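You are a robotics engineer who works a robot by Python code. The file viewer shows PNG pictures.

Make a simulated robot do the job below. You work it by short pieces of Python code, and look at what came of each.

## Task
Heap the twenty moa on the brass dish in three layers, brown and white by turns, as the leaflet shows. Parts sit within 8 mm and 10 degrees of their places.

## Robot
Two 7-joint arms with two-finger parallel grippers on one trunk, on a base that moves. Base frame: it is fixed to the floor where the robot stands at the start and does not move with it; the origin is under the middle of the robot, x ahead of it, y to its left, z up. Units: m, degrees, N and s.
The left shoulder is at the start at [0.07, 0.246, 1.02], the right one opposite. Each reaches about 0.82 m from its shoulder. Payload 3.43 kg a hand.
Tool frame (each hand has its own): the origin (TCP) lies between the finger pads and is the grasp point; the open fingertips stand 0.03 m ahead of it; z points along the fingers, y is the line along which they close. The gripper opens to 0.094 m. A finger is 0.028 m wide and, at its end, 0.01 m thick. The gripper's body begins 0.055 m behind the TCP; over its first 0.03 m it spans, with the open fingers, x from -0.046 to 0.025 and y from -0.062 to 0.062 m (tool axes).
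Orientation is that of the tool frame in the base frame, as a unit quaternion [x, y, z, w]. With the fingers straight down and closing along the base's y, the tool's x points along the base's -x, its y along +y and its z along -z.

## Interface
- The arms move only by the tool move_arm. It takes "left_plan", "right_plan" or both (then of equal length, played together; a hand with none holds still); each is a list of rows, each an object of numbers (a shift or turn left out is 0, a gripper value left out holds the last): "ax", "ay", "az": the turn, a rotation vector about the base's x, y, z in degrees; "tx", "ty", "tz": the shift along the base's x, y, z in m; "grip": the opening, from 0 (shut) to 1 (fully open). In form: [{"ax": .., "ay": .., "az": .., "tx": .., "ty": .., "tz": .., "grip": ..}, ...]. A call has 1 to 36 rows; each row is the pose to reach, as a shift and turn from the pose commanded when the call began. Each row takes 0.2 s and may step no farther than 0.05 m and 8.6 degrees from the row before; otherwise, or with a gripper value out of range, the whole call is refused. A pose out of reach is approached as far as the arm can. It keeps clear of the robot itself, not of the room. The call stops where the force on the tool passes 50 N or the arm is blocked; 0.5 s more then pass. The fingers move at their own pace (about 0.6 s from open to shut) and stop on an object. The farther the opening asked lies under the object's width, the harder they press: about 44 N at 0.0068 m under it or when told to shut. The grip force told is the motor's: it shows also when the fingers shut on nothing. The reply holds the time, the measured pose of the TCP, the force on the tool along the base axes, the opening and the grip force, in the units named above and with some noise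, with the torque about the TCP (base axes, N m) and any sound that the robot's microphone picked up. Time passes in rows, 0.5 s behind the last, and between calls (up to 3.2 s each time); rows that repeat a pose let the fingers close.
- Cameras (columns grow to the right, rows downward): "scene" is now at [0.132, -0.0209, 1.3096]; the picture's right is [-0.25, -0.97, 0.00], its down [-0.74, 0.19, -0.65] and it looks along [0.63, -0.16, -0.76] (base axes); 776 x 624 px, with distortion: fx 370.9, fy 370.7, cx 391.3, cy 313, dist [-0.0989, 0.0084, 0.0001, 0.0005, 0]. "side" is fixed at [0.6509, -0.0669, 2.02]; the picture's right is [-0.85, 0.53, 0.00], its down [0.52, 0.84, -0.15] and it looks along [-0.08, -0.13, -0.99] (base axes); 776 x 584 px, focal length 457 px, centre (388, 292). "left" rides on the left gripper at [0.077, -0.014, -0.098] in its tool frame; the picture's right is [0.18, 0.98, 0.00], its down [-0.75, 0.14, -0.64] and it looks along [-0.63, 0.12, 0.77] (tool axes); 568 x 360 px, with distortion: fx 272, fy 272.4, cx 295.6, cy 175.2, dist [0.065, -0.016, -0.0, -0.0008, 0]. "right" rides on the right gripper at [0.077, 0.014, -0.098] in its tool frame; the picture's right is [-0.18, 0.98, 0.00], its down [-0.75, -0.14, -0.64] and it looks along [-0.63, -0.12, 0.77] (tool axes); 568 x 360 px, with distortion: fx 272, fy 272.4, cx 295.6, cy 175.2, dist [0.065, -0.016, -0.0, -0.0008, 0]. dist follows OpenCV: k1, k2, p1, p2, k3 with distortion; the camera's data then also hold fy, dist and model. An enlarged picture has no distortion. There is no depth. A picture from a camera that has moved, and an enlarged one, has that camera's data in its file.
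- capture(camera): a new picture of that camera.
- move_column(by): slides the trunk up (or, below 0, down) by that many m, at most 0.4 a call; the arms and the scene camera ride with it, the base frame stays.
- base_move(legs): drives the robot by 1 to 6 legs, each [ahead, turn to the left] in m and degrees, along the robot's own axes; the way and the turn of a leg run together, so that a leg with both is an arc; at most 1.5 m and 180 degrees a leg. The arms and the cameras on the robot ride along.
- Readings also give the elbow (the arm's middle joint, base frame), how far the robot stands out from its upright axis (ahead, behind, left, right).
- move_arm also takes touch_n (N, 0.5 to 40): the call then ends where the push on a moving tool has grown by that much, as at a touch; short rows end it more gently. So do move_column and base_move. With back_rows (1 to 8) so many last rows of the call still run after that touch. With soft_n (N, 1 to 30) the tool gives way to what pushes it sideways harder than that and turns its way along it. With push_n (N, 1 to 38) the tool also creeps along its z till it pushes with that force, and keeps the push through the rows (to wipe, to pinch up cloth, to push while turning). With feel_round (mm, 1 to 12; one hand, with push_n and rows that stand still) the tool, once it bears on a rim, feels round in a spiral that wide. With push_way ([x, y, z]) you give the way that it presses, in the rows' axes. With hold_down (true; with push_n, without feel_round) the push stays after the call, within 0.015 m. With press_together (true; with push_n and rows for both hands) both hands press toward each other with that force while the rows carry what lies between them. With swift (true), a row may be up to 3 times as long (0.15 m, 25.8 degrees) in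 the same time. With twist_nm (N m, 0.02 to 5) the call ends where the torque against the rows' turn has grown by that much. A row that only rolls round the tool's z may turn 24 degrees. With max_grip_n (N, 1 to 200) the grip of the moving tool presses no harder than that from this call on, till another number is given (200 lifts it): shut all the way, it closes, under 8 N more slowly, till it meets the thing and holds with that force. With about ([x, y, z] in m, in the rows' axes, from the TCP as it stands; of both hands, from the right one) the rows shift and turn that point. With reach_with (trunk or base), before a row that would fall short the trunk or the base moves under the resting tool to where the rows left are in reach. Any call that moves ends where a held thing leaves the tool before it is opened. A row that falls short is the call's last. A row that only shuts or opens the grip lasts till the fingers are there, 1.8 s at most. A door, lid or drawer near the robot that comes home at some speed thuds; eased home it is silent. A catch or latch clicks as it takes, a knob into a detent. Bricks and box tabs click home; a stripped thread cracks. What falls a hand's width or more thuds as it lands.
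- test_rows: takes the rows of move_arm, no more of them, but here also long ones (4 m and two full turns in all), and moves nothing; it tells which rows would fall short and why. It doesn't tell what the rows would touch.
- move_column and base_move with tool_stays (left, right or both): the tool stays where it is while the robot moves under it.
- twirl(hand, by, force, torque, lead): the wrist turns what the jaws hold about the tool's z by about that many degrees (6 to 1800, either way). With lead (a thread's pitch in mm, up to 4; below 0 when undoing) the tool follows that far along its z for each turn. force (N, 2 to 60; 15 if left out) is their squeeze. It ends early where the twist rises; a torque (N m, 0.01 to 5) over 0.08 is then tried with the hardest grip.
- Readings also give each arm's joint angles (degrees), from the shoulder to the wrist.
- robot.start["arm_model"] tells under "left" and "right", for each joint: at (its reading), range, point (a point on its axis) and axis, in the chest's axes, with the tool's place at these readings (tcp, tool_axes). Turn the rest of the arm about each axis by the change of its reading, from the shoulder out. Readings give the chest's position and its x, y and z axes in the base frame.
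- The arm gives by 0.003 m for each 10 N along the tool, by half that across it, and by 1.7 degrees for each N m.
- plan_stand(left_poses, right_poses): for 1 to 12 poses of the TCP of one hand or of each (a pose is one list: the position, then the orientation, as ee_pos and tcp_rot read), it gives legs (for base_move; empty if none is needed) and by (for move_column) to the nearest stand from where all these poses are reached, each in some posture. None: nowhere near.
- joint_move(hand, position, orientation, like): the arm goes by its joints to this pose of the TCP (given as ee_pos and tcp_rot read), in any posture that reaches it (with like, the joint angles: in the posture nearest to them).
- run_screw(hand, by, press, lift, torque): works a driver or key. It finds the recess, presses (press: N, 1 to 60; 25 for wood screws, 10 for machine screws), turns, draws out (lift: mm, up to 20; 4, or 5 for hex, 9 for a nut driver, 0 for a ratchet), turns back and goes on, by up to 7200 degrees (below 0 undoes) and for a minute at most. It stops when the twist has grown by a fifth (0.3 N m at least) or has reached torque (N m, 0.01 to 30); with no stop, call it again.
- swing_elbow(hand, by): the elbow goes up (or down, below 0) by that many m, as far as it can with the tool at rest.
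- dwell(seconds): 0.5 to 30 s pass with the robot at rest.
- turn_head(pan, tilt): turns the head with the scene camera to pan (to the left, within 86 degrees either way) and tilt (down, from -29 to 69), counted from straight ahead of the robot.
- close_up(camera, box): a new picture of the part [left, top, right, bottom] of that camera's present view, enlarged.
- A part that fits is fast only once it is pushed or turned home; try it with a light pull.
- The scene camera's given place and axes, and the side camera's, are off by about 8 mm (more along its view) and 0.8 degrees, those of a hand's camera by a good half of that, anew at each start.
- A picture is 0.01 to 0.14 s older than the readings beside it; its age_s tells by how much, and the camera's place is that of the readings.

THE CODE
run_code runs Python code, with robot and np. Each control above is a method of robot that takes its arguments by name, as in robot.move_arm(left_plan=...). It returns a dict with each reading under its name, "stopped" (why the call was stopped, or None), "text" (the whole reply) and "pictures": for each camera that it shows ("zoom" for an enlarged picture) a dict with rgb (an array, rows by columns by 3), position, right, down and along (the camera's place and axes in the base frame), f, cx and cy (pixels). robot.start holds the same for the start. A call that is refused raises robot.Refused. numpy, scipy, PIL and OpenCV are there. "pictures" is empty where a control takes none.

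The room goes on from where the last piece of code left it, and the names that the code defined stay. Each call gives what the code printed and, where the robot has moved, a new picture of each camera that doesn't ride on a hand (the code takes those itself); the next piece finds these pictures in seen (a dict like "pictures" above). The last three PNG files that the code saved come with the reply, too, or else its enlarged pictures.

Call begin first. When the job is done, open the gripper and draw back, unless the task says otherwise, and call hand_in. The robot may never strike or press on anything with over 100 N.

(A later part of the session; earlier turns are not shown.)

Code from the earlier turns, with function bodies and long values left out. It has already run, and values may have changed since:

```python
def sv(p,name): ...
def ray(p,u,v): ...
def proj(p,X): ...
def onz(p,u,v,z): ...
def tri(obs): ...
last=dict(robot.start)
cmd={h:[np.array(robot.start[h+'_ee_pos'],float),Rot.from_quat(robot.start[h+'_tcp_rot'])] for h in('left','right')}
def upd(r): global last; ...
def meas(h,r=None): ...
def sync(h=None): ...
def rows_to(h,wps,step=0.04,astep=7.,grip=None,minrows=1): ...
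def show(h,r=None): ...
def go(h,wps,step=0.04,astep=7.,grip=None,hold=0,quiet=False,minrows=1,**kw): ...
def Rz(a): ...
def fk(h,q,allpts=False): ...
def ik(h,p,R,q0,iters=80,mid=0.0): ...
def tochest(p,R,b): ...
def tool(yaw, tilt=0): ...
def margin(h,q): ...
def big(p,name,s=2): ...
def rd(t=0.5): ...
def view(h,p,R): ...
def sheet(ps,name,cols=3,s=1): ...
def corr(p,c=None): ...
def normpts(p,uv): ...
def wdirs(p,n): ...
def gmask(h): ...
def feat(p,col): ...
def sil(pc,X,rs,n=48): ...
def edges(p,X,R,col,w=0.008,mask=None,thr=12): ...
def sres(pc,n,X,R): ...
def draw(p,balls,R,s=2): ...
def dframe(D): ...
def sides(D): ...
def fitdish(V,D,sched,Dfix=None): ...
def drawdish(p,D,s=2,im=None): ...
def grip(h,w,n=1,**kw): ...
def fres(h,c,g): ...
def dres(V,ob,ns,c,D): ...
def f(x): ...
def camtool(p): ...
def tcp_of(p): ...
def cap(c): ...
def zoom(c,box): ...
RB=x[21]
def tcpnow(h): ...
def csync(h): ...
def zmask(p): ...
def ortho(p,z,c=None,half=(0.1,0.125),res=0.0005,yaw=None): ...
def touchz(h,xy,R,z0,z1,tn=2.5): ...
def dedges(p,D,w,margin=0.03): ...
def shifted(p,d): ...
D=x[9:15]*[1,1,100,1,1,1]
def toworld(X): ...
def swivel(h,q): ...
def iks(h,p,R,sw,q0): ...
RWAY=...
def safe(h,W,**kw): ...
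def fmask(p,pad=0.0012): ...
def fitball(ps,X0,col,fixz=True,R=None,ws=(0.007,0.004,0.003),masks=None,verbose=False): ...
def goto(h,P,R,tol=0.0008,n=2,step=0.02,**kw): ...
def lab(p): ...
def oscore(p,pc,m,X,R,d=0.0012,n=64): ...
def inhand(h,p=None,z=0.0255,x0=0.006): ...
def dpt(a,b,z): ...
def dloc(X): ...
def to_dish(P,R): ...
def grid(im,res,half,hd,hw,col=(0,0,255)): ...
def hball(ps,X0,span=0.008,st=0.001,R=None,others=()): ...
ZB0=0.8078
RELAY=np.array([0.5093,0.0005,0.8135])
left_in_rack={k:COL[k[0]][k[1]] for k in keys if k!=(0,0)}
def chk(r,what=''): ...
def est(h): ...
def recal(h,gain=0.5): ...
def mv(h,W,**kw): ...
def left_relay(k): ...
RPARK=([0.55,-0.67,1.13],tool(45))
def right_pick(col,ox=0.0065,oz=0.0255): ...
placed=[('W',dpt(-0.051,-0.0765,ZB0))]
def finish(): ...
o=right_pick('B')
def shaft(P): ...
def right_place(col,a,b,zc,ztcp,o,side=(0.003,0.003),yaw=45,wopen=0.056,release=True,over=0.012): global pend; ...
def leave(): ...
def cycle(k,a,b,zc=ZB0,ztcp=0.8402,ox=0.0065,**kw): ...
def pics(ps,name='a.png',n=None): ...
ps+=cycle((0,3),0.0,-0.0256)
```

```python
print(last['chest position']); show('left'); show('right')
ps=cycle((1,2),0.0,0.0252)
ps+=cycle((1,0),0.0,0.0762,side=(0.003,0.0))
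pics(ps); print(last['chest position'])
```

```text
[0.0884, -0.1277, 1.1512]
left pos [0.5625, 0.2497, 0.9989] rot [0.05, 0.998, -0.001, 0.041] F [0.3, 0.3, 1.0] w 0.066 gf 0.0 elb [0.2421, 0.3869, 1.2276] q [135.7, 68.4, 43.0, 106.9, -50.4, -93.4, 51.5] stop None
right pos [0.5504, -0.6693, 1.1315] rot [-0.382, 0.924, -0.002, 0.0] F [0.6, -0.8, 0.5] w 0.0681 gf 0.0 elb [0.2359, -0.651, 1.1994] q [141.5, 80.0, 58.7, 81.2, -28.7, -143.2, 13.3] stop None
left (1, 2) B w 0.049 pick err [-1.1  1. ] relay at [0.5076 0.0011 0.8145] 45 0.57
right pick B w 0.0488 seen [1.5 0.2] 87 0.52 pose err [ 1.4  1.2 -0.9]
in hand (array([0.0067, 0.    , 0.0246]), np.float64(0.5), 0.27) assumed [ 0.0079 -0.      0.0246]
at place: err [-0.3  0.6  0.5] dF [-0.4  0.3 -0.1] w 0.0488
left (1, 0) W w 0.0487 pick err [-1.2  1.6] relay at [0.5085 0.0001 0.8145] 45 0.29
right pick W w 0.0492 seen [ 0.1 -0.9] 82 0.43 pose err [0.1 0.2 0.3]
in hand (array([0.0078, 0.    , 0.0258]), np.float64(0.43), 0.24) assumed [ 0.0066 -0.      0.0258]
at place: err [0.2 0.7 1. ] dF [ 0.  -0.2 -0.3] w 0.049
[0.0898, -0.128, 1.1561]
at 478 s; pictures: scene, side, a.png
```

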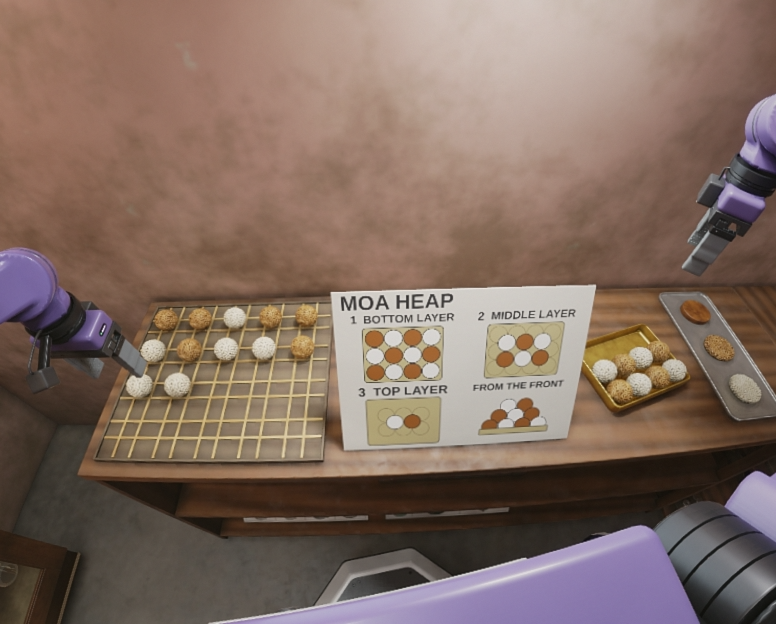

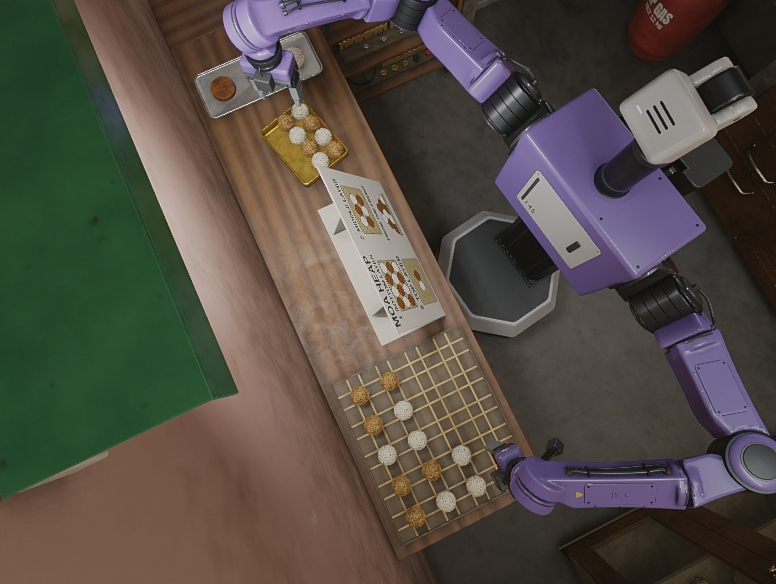

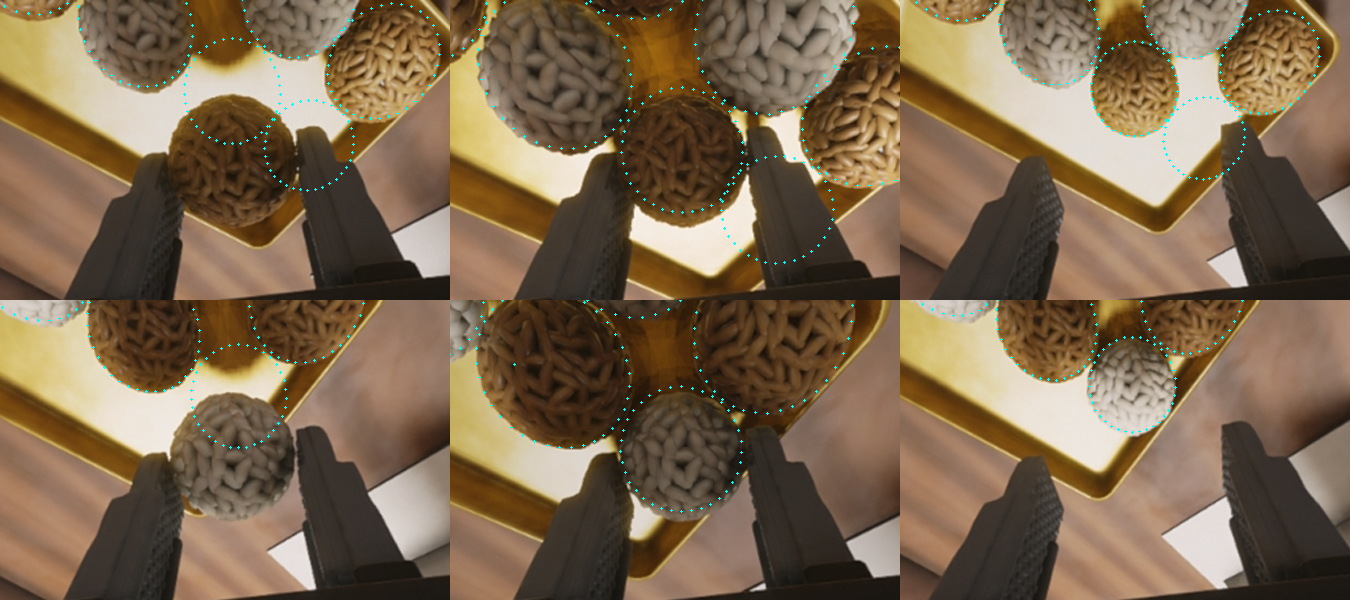

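```python
ps=cycle((1,3),0.0506,-0.0762,side=(0,0.002))
ps+=cycle((2,0),0.0506,-0.0256,side=(0,0.003))
pics(ps); print(last['chest position'])
```

```text
left (1, 3) W w 0.0488 pick err [-0.9  0.4] relay at [0.5098 0.0024 0.8145] 47 0.28
right pick W w 0.0492 seen [-0.1  0.1] 83 0.5 pose err [1.  0.9 1.2]
in hand (array([0.0071, 0.    , 0.0267]), np.float64(0.46), 0.19) assumed [ 0.0075 -0.      0.0267]
at place: err [-0.7  0.   1.6] dF [-1.6  0.6  0.4] w 0.0492
left (2, 0) B w 0.0488 pick err [0.3 0.5] relay at [0.5079 0.0006 0.8145] 43 0.21
right pick B w 0.0492 seen [ 1.7 -0.6] 88 0.47 pose err [-0.5  0.1 -0.1]
in hand (array([0.0064, 0.    , 0.0254]), np.float64(0.49), 0.24) assumed [ 0.006  -0.      0.0254]
at place: err [-0.2  1.6 -0.3] dF [ 0.   0.3 -0.5] w 0.0492
[0.0883, -0.1273, 1.1525]
at 561 s; pictures: scene, side, a.png
```

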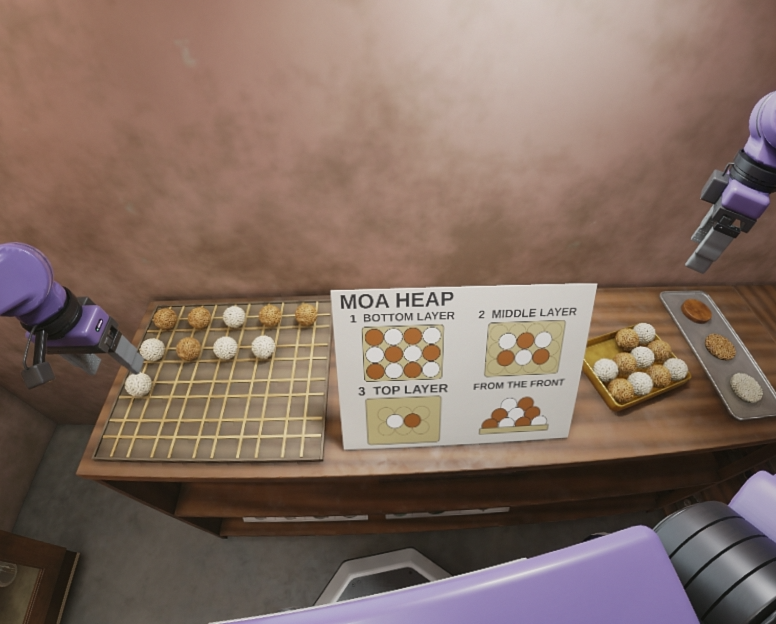

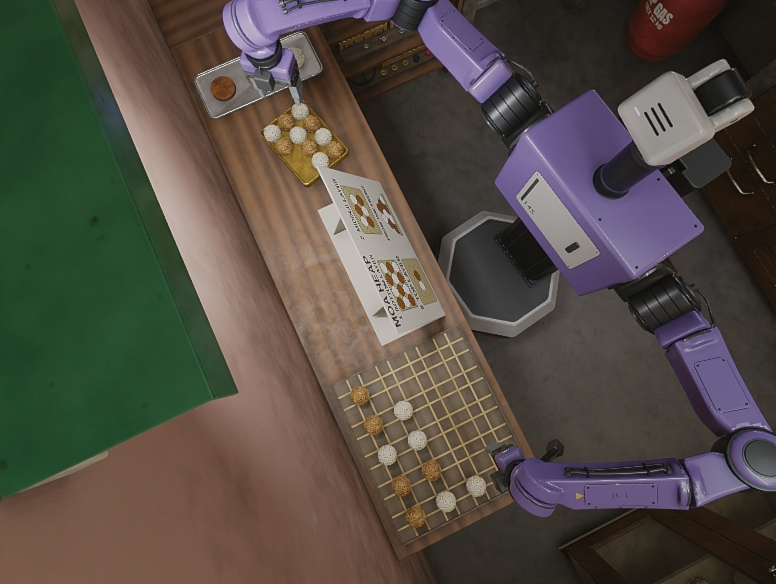

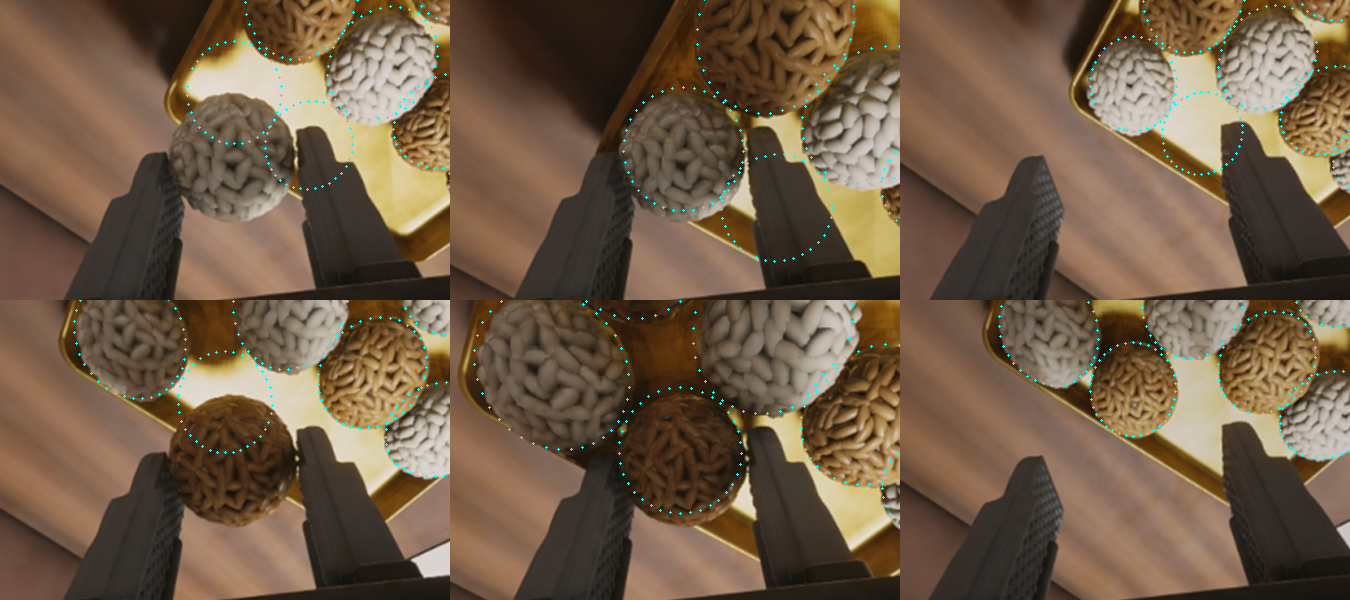

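```python
ps=cycle((1,4),0.0506,0.0252,side=(0,0.003))
ps+=cycle((2,3),0.0506,0.0762,side=(0,0))
pics(ps); print(last['chest position'])
sv(zoom('side',[250,90,360,195]),'b.png')
```

```text
left (1, 4) W w 0.0491 pick err [0.1 0.9] relay at [0.5094 0.0002 0.8145] 44 0.22
right pick W w 0.0489 seen [-0.9 -1.8] 83 0.32 pose err [0.4 1.  1.1]
in hand (array([0.0073, 0.    , 0.0266]), np.float64(0.45), 0.23) assumed [ 0.0069 -0.      0.0266]
at place: err [-0.1 -0.8 -0.1] dF [-0.5 -0.5  0. ] w 0.0489
left (2, 3) B w 0.0491 pick err [-0.1  0.8] relay at [0.5075 0.0001 0.8145] 47 0.55
right pick B w 0.0492 seen [-0.9  1.3] 91 0.54 pose err [-0.1  0.6  0.6]
in hand (array([0.0076, 0.    , 0.0261]), np.float64(0.5), 0.28) assumed [ 0.0064 -0.      0.0261]
at place: err [0.4 0.3 1.1] dF [ 0.3 -0.1  0.9] w 0.0492
[0.0876, -0.1282, 1.1424]
at 646 s; pictures: scene, side, a.png, b.png
```

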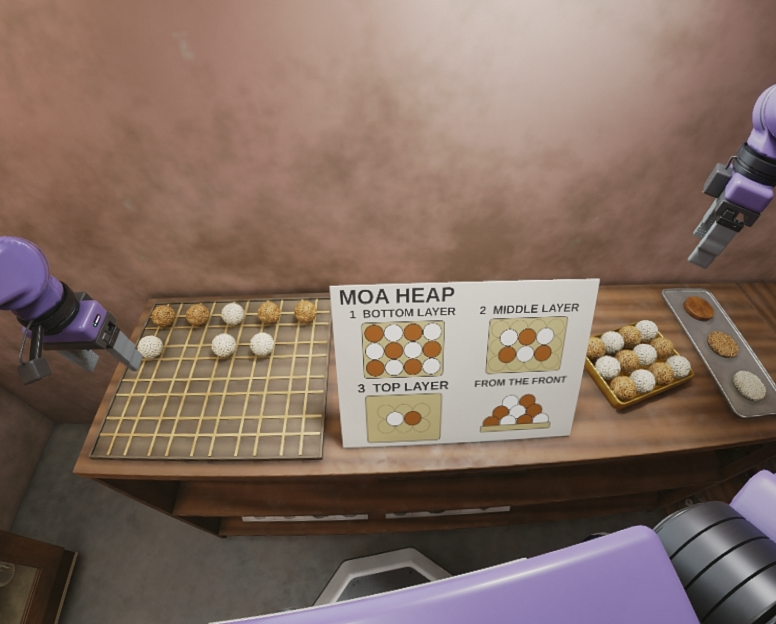

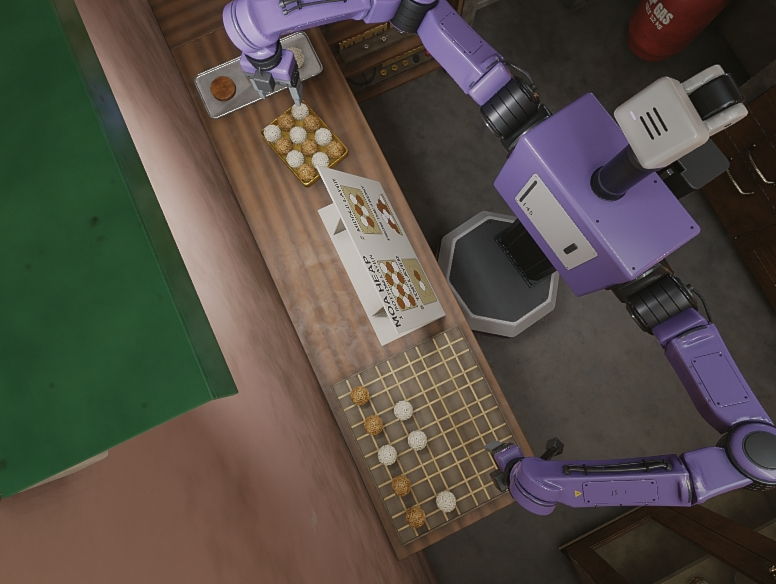

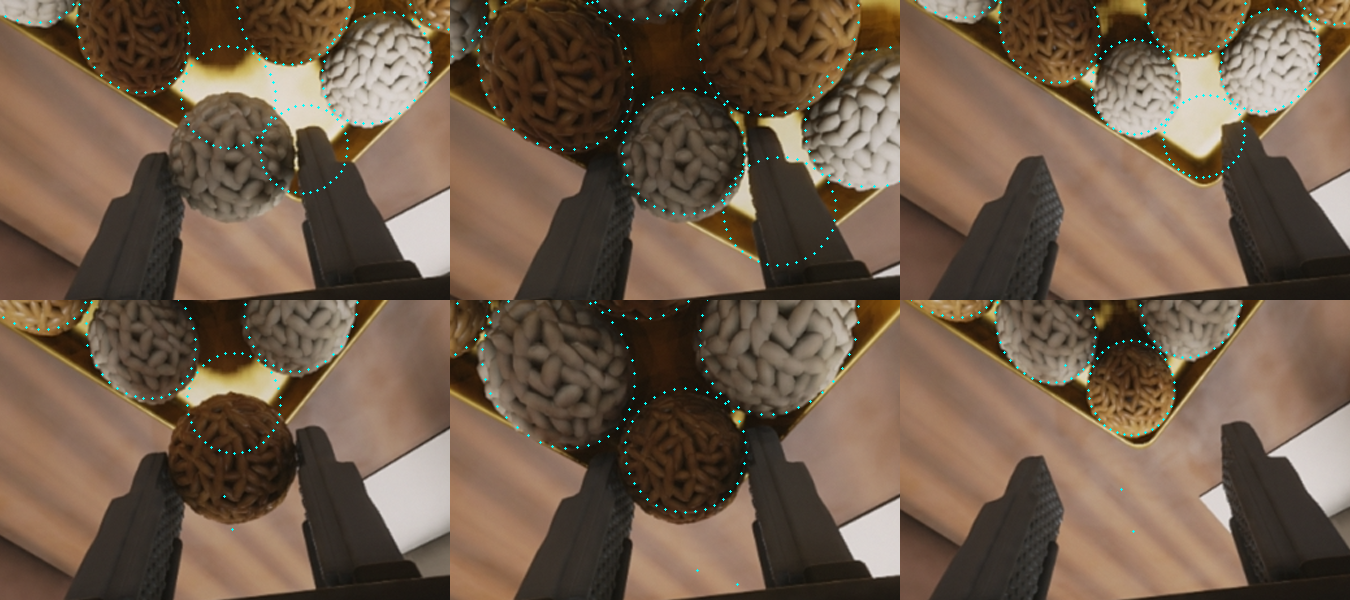

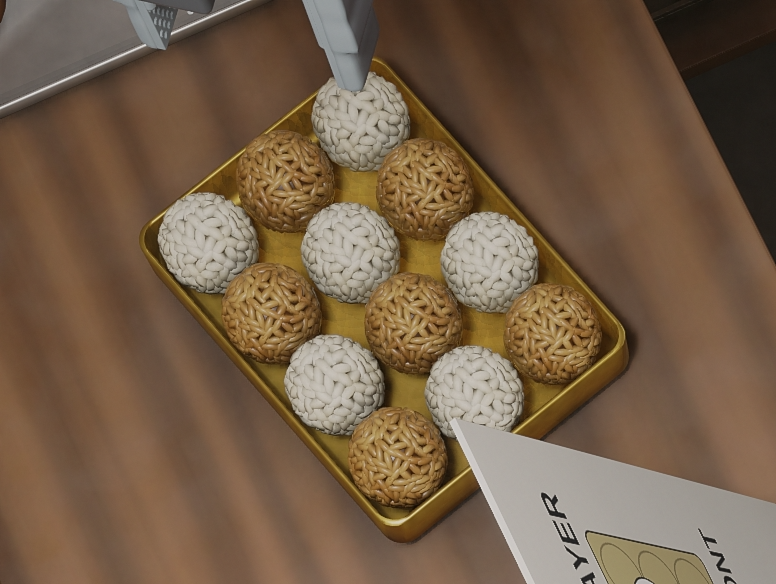

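```python
ZB1=0.8410; ZB2=ZB1+0.0332
def cycle2(k,a,b,zc,clear=0.0025,ox=0.0065,**kw):
    if last['chest position'][2]<1.145:
        dz=1.16-last['chest position'][2]; chk(upd(robot.move_column(by=float(dz)))); rd()
        for h in('left','right'): cmd[h][0]=est(h)[0]
    col=left_in_rack[k]; left_relay(k); o=right_pick(col,ox=ox)
    ps=right_place(col,a,b,zc,zc+clear+o[2],o,**kw); leave(); return ps
def pics(ps,name='a.png'):
    zt=max(x[2] for c,x in placed)
    sheet([draw(p,[x for c,x in placed if x[2]>zt-0.005],RB,s=1.3)[:300,150:600] for p in ps],name,cols=3)
ps=cycle2((3,0),-0.0254,-0.051,ZB1,side=(0,0))
pics(ps); print(last['chest position'])
```

```text
left (3, 0) B w 0.0493 pick err [1.2 1.6] relay at [ 0.5098 -0.0002  0.8145] 43 0.58
right pick B w 0.0491 seen [-0.  -0.1] 85 0.57 pose err [ 0.3  1.  -1.3]
in hand (array([0.0068, 0.    , 0.0242]), np.float64(0.48), 0.32) assumed [ 0.0068 -0.      0.0242]
at place: err [ 0.4 -0.3  1.6] dF [0.2 0.1 1.7] w 0.0491
[0.0886, -0.1285, 1.1611]
at 691 s; pictures: scene, side, a.png
```

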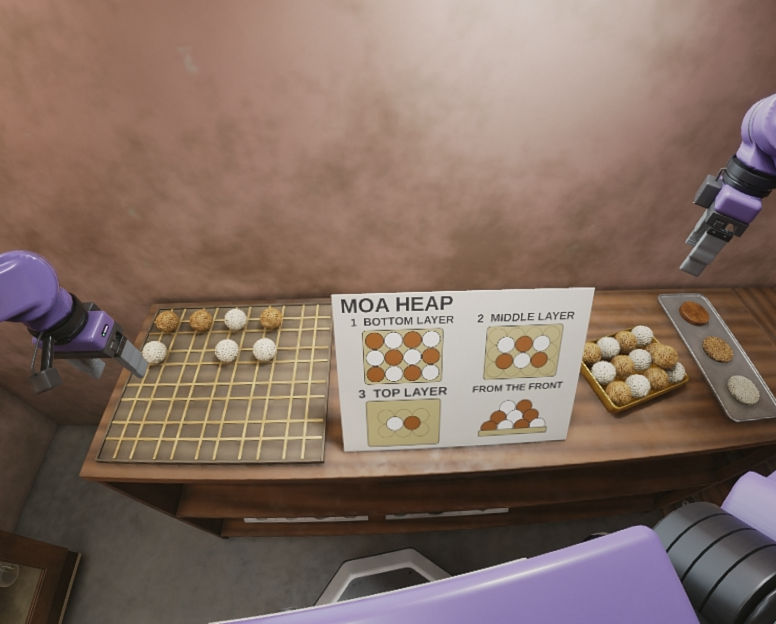

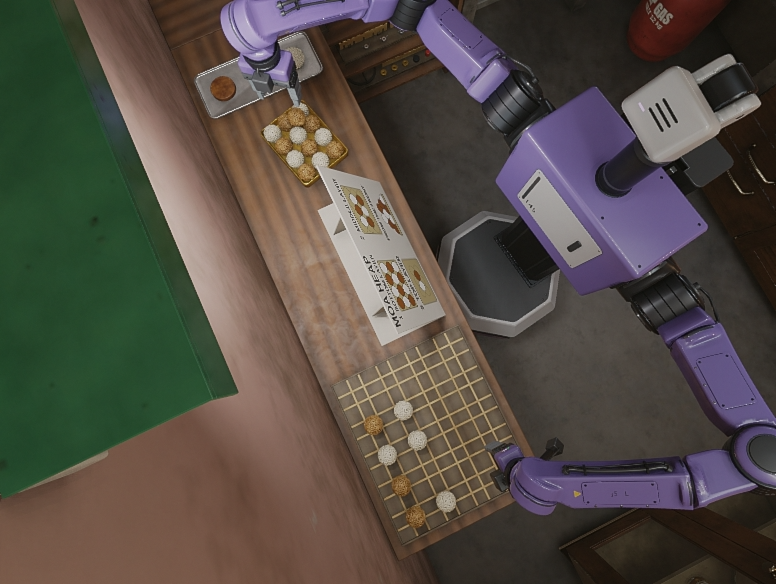

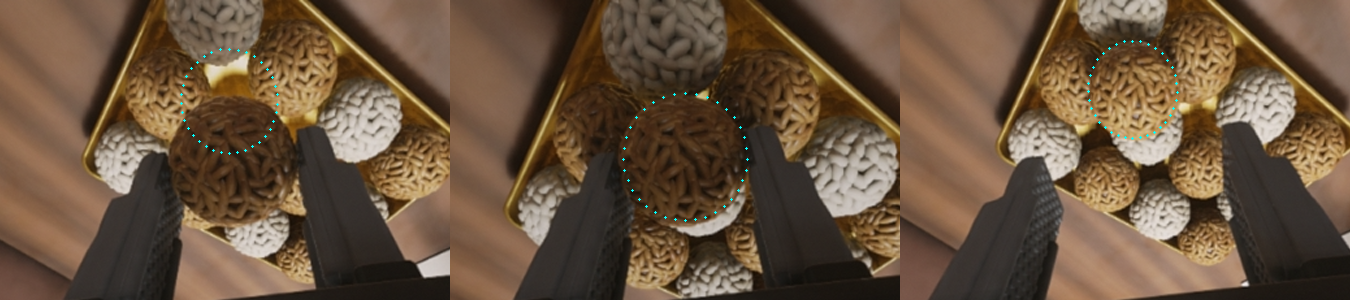

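```python
ps=cycle2((2,1),-0.0254,0.0002,ZB1,clear=0.003,side=(0,0.0015))
ps+=cycle2((3,1),-0.0254,0.0512,ZB1,clear=0.003,side=(0,0.0015))
pics(ps); print(last['chest position'])
```

```text
left (2, 1) W w 0.049 pick err [-0.6 -0.1] relay at [0.507  0.0013 0.8145] 46 0.27
right pick W w 0.049 seen [-1.4  0.5] 78 0.23 pose err [2.3 0.1 0.1]
in hand (array([0.0104, 0.    , 0.0256]), np.float64(0.44), 0.26) assumed [ 0.0088 -0.      0.0256]
at place: err [1.6 1.2 3.6] dF [-0.4  0.   6.2] w 0.049
Traceback (most recent call last):
  File "code44", line 2, in <module>
    ps=cycle2((2,1),-0.0254,0.0002,ZB1,clear=0.003,side=(0,0.0015))
  File "code43", line 8, in cycle2
    ps=right_place(col,a,b,zc,zc+clear+o[2],o,**kw); leave(); return ps
  File "code38", line 16, in right_place
    if release: return finish()
                       ~~~~~~^^
  File "code37", line 35, in finish
    if np.linalg.norm(F)>4: raise RuntimeError('pressing on something')
                            ^^^^^^^^^^^^^^^^^^^^^^^^^^^^^^^^^^^^^^^^^^^
RuntimeError: pressing on something
at 727 s; pictures: scene, side, 916_zoom.png, 928_zoom.png
```

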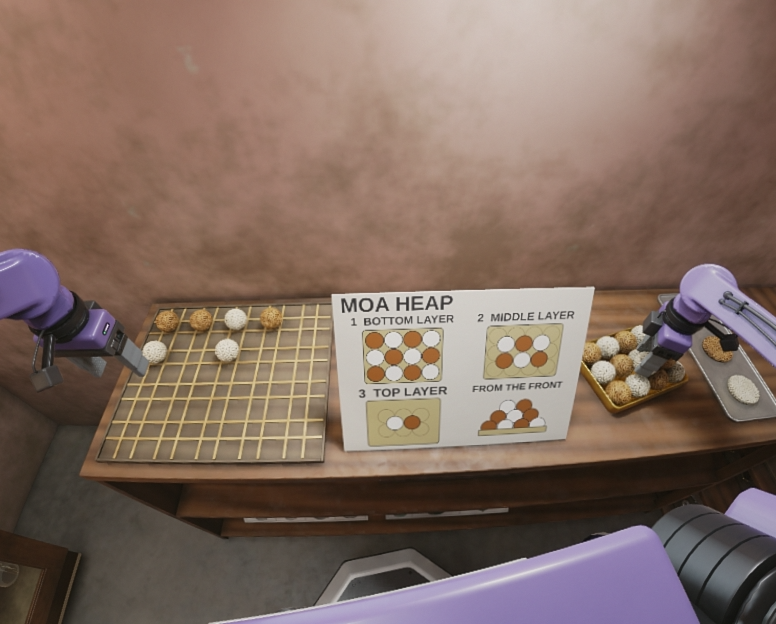

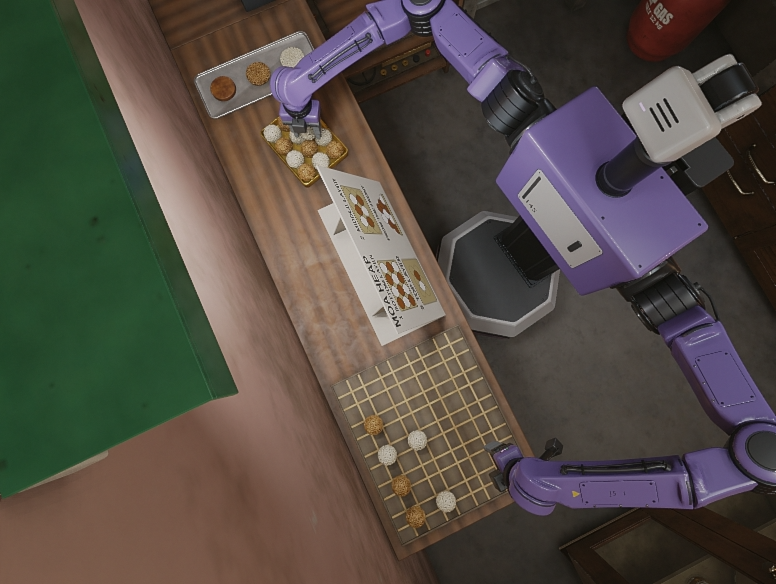

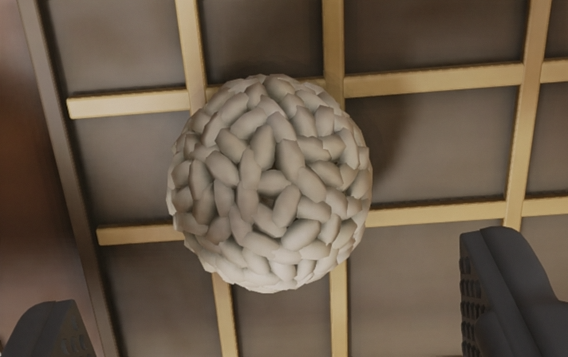

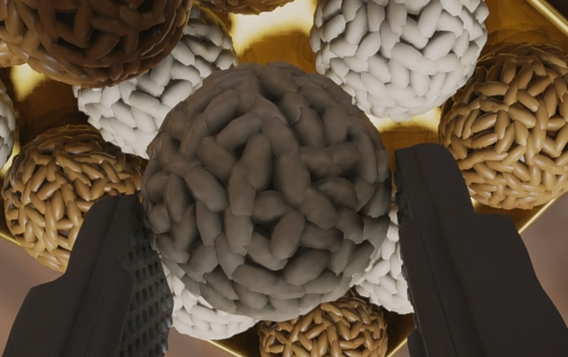

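```python
col,a,b,zc,P,S_,R,wopen,over,p0=pend
z1=zoom('right',[170,0,430,165]); print(P,z1['tcp'][0],last['right_ee_pos'])
mv('right',[(P+[0,0,0.003],R)],step=0.003,hold=1); r=rd(0.8); print(est('right')[0],r['right_ft_force'],r['right_moment'],r['right_grip_width'])
z2=zoom('right',[170,0,430,165]); print(inhand('right',z=0.0256,x0=0.009)[:3])
sheet([draw(z1,[dpt(a,b,zc),placed[-1][1]],RB,s=1),draw(z2,[dpt(a,b,zc),placed[-1][1]],RB,s=1)],'a.png',cols=2)
sv(zoom('scene',[590,310,700,420]),'b.png')
```

```text
[ 0.5143 -0.7049  0.8696] [ 0.5161 -0.7033  0.8733] [0.5157, -0.7041, 0.8731]
[ 0.5159 -0.7036  0.8734] [0.5, 0.1, 0.2] [0.0, 0.01, -0.01] 0.049
(array([0.0106, 0.    , 0.0256]), np.float64(0.47), 0.34)
at 729 s; pictures: scene, side, a.png, b.png
```

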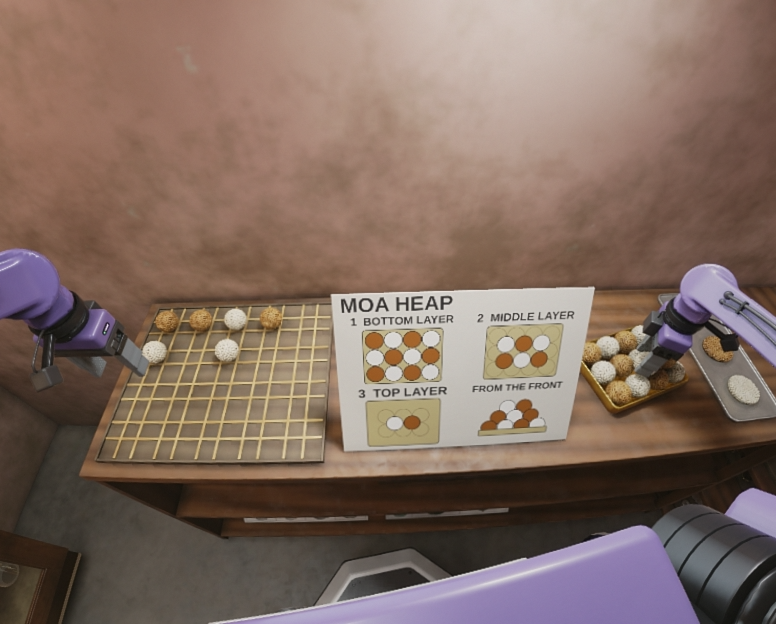

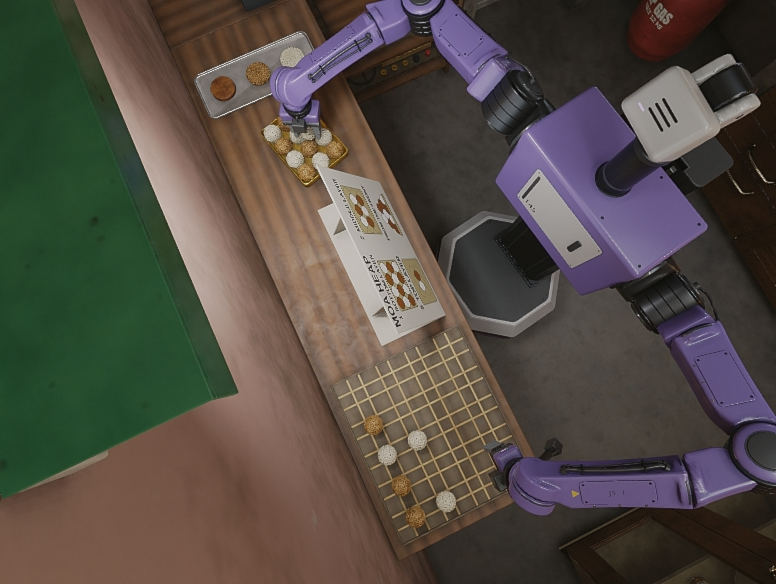

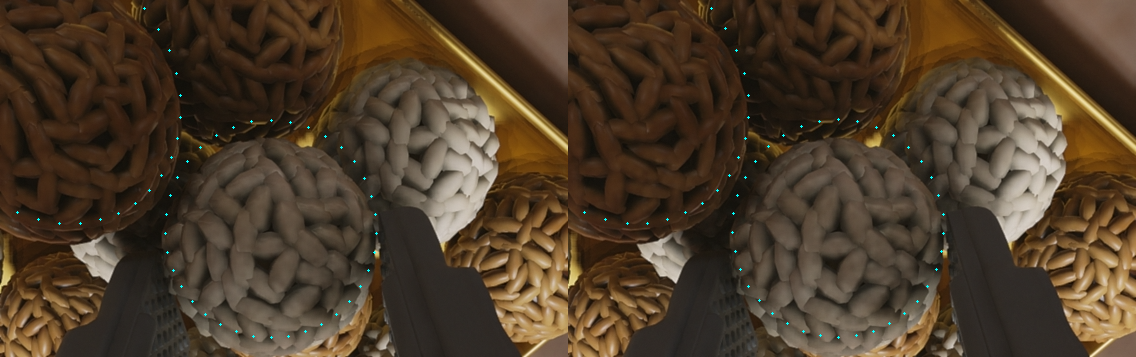

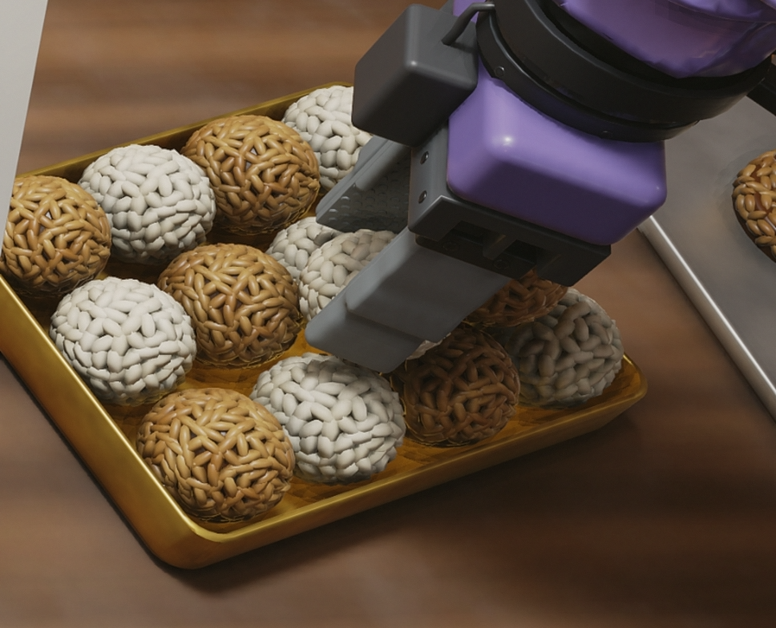

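```python
chk(grip('right',wopen)); p1=cap('right')
mv('right',[(P+[0,0,0.023],R)],step=0.01); mv('right',[(P+[0,0,0.075],R)],step=0.03,grip=0.068/0.094,hold=1); p2=cap('right')
placed.append((col,dpt(a,b,zc))); leave()
ps=[p0,p1,p2]
ps+=cycle2((3,1),-0.0254,0.0510,ZB1,clear=0.007,side=(0,0.0015))
pics(ps); print(last['chest position'])
sv(zoom('side',[250,90,360,195]),'b.png')
```

```text
left (3, 1) B w 0.049 pick err [-1.2  1.4] relay at [0.5065 0.0004 0.8145] 44 0.22
right pick B w 0.0494 seen [-0.7  0.5] 88 0.52 pose err [ 0.1  1.6 -0.4]
in hand (array([0.0078, 0.    , 0.0251]), np.float64(0.48), 0.32) assumed [ 0.0066 -0.      0.0251]
at place: err [ 0.3  1.5 -0.3] dF [-0.1 -0.9 -0.3] w 0.0494
[0.088, -0.1285, 1.1633]
at 775 s; pictures: scene, side, a.png, b.png
```

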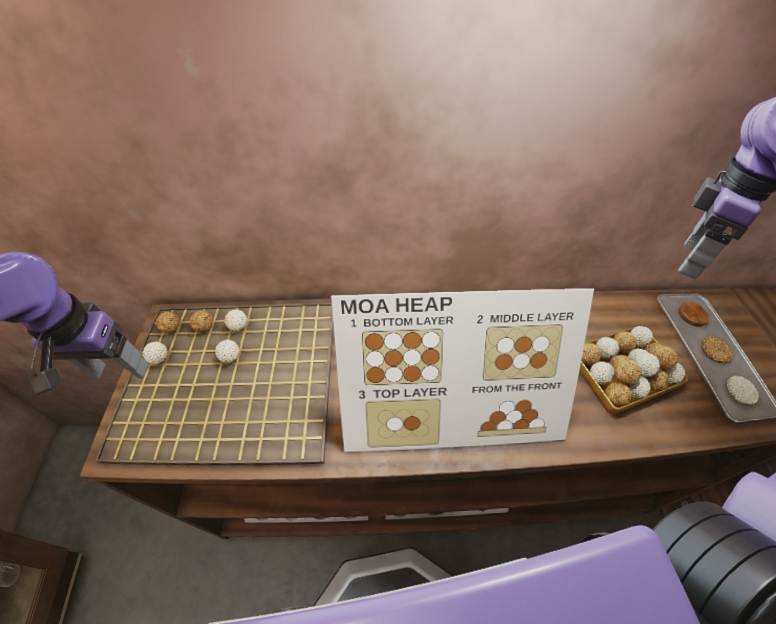

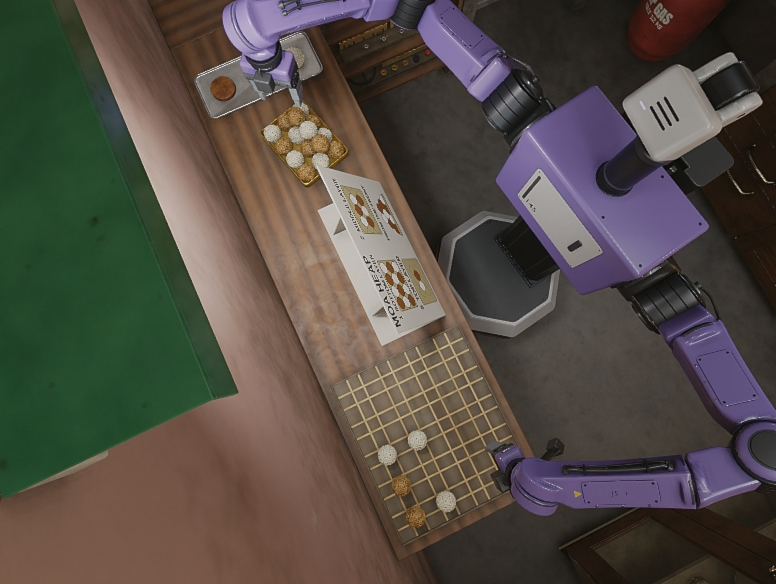

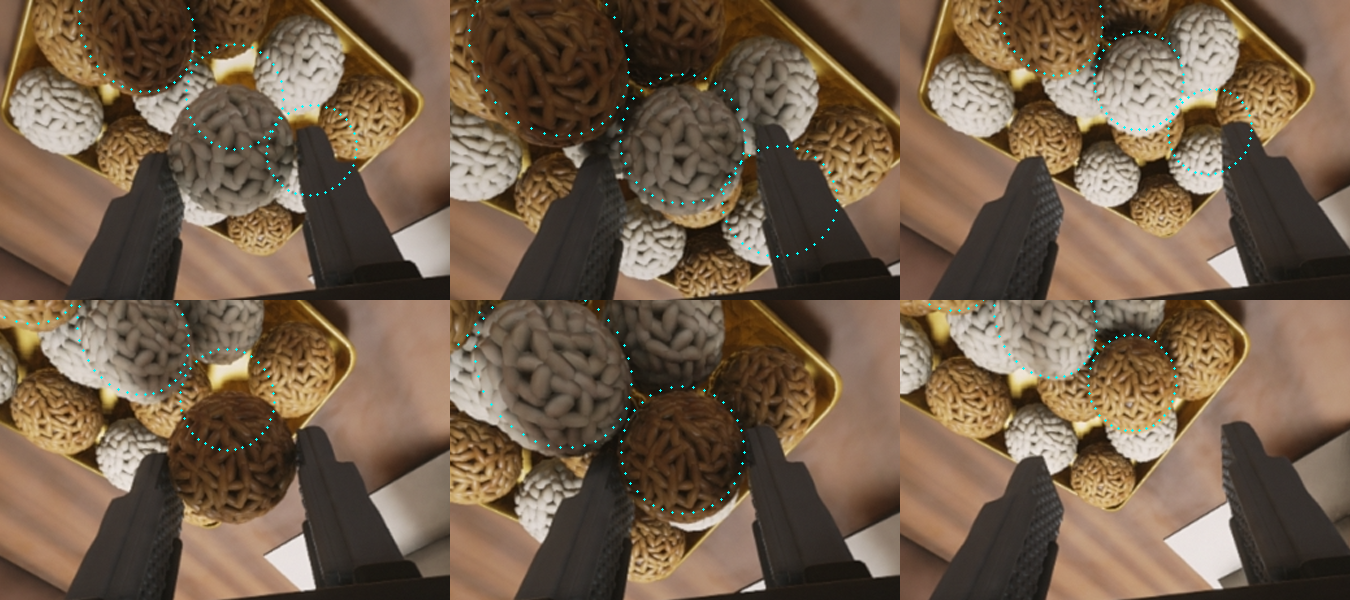

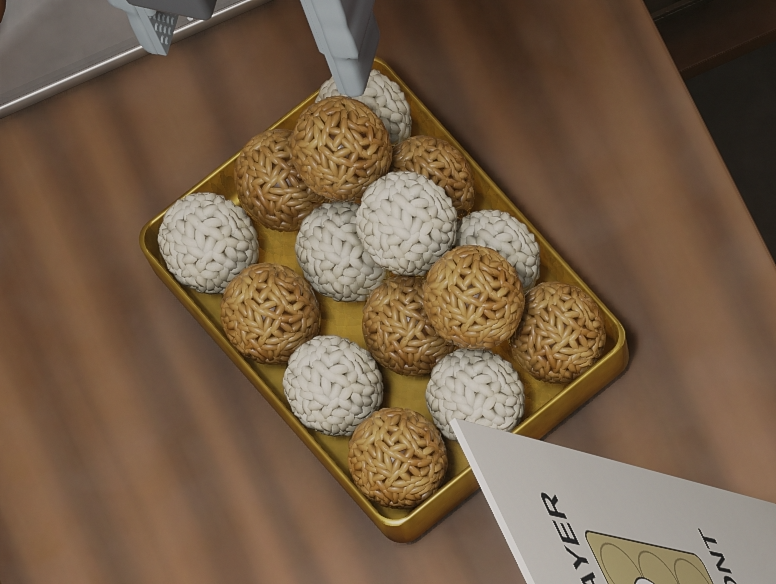

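```python
ps=cycle2((2,2),0.0262,-0.0512,ZB1,clear=0.0075,side=(0.0015,0))
ps+=cycle2((3,3),0.0262,-0.0002,ZB1,clear=0.0075,side=(0.0015,0.0015))
pics(ps); print(last['chest position'])
```

```text
left (2, 2) W w 0.049 pick err [-1.9 -0.3] relay at [ 0.5083 -0.0007  0.8145] 45 0.27
right pick W w 0.0489 seen [-1.8  1.1] 80 0.26 pose err [ 2.2  0.5 -0.8]
in hand (array([0.0123, 0.    , 0.0247]), np.float64(0.35), 0.2) assumed [ 0.0087 -0.      0.0247]
at place: err [-0.3  0.9  3.3] dF [-1.1 -2.   4.9] w 0.0488
Traceback (most recent call last):
  File "code47", line 2, in <module>
    ps=cycle2((2,2),0.0262,-0.0512,ZB1,clear=0.0075,side=(0.0015,0))
  File "code43", line 8, in cycle2
    ps=right_place(col,a,b,zc,zc+clear+o[2],o,**kw); leave(); return ps
  File "code38", line 16, in right_place
    if release: return finish()
                       ~~~~~~^^
  File "code37", line 35, in finish
    if np.linalg.norm(F)>4: raise RuntimeError('pressing on something')
                            ^^^^^^^^^^^^^^^^^^^^^^^^^^^^^^^^^^^^^^^^^^^
RuntimeError: pressing on something
at 812 s; pictures: scene, side, 1031_zoom.png, 1043_zoom.png
```

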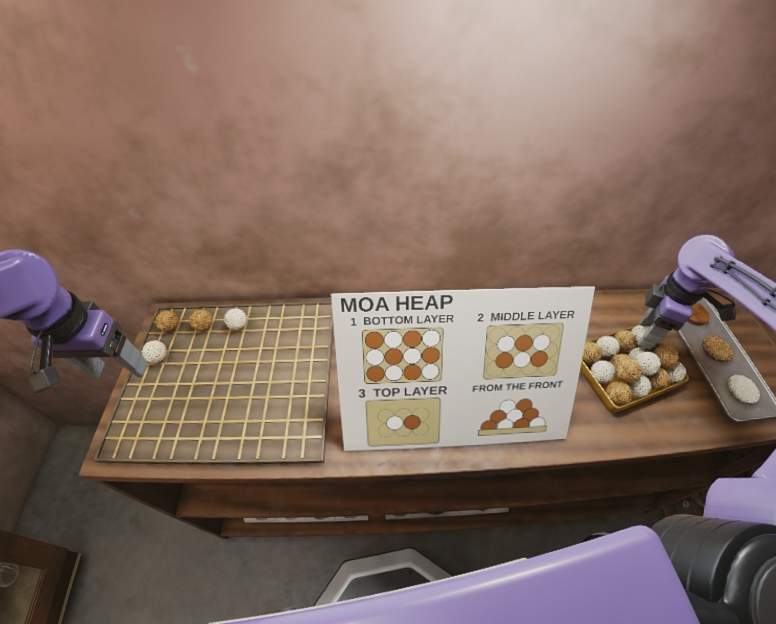

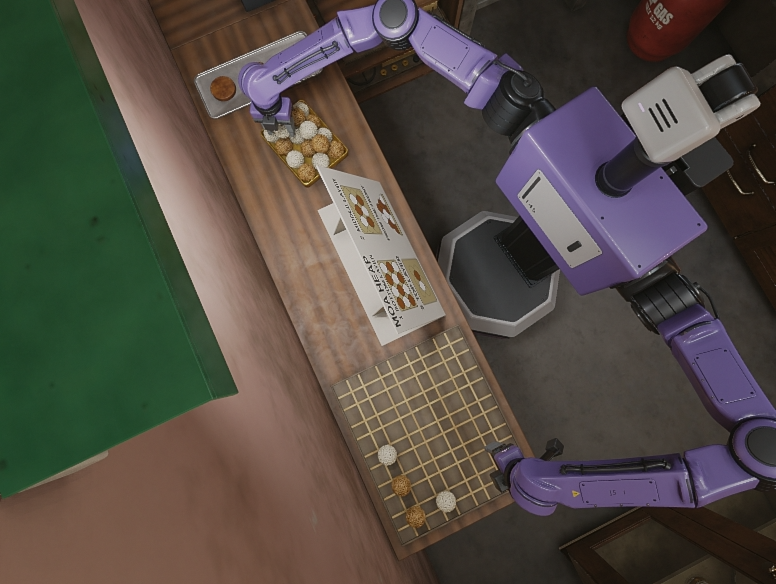

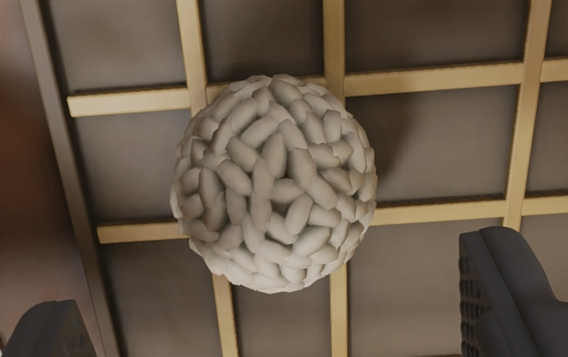

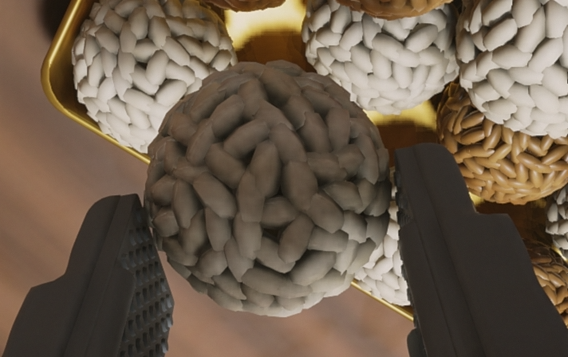

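```python
col,a,b,zc,P,S_,R,wopen,over,p0=pend
Pn=P+[-0.0008,-0.0014,0.0025]
mv('right',[(Pn,R)],step=0.003,hold=1); r=rd(0.8); print(P,est('right')[0],r['right_ft_force'],r['right_moment'],r['right_grip_width'])
z2=zoom('right',[170,0,430,165]); print(inhand('right',z=0.0256,x0=0.009)[:3])
sheet([draw(z2,[dpt(a,b,0.8445)]+[x+[0,0,0.0035] for c,x in placed[-3:]],RB,s=1),draw(p0,[x+[0,0,0.0035] for c,x in placed[:12]],RB,s=2)[:357,300:868]],'a.png',cols=2)
sv(zoom('scene',[590,300,700,410]),'b.png')
```

```text
[ 0.5737 -0.7469  0.8732] [ 0.5734 -0.7464  0.8765] [0.9, 0.2, -1.0] [-0.04, 0.02, 0.01] 0.0492
(array([0.013 , 0.    , 0.0256]), np.float64(0.4), 0.29)
at 814 s; pictures: scene, side, a.png, b.png
```

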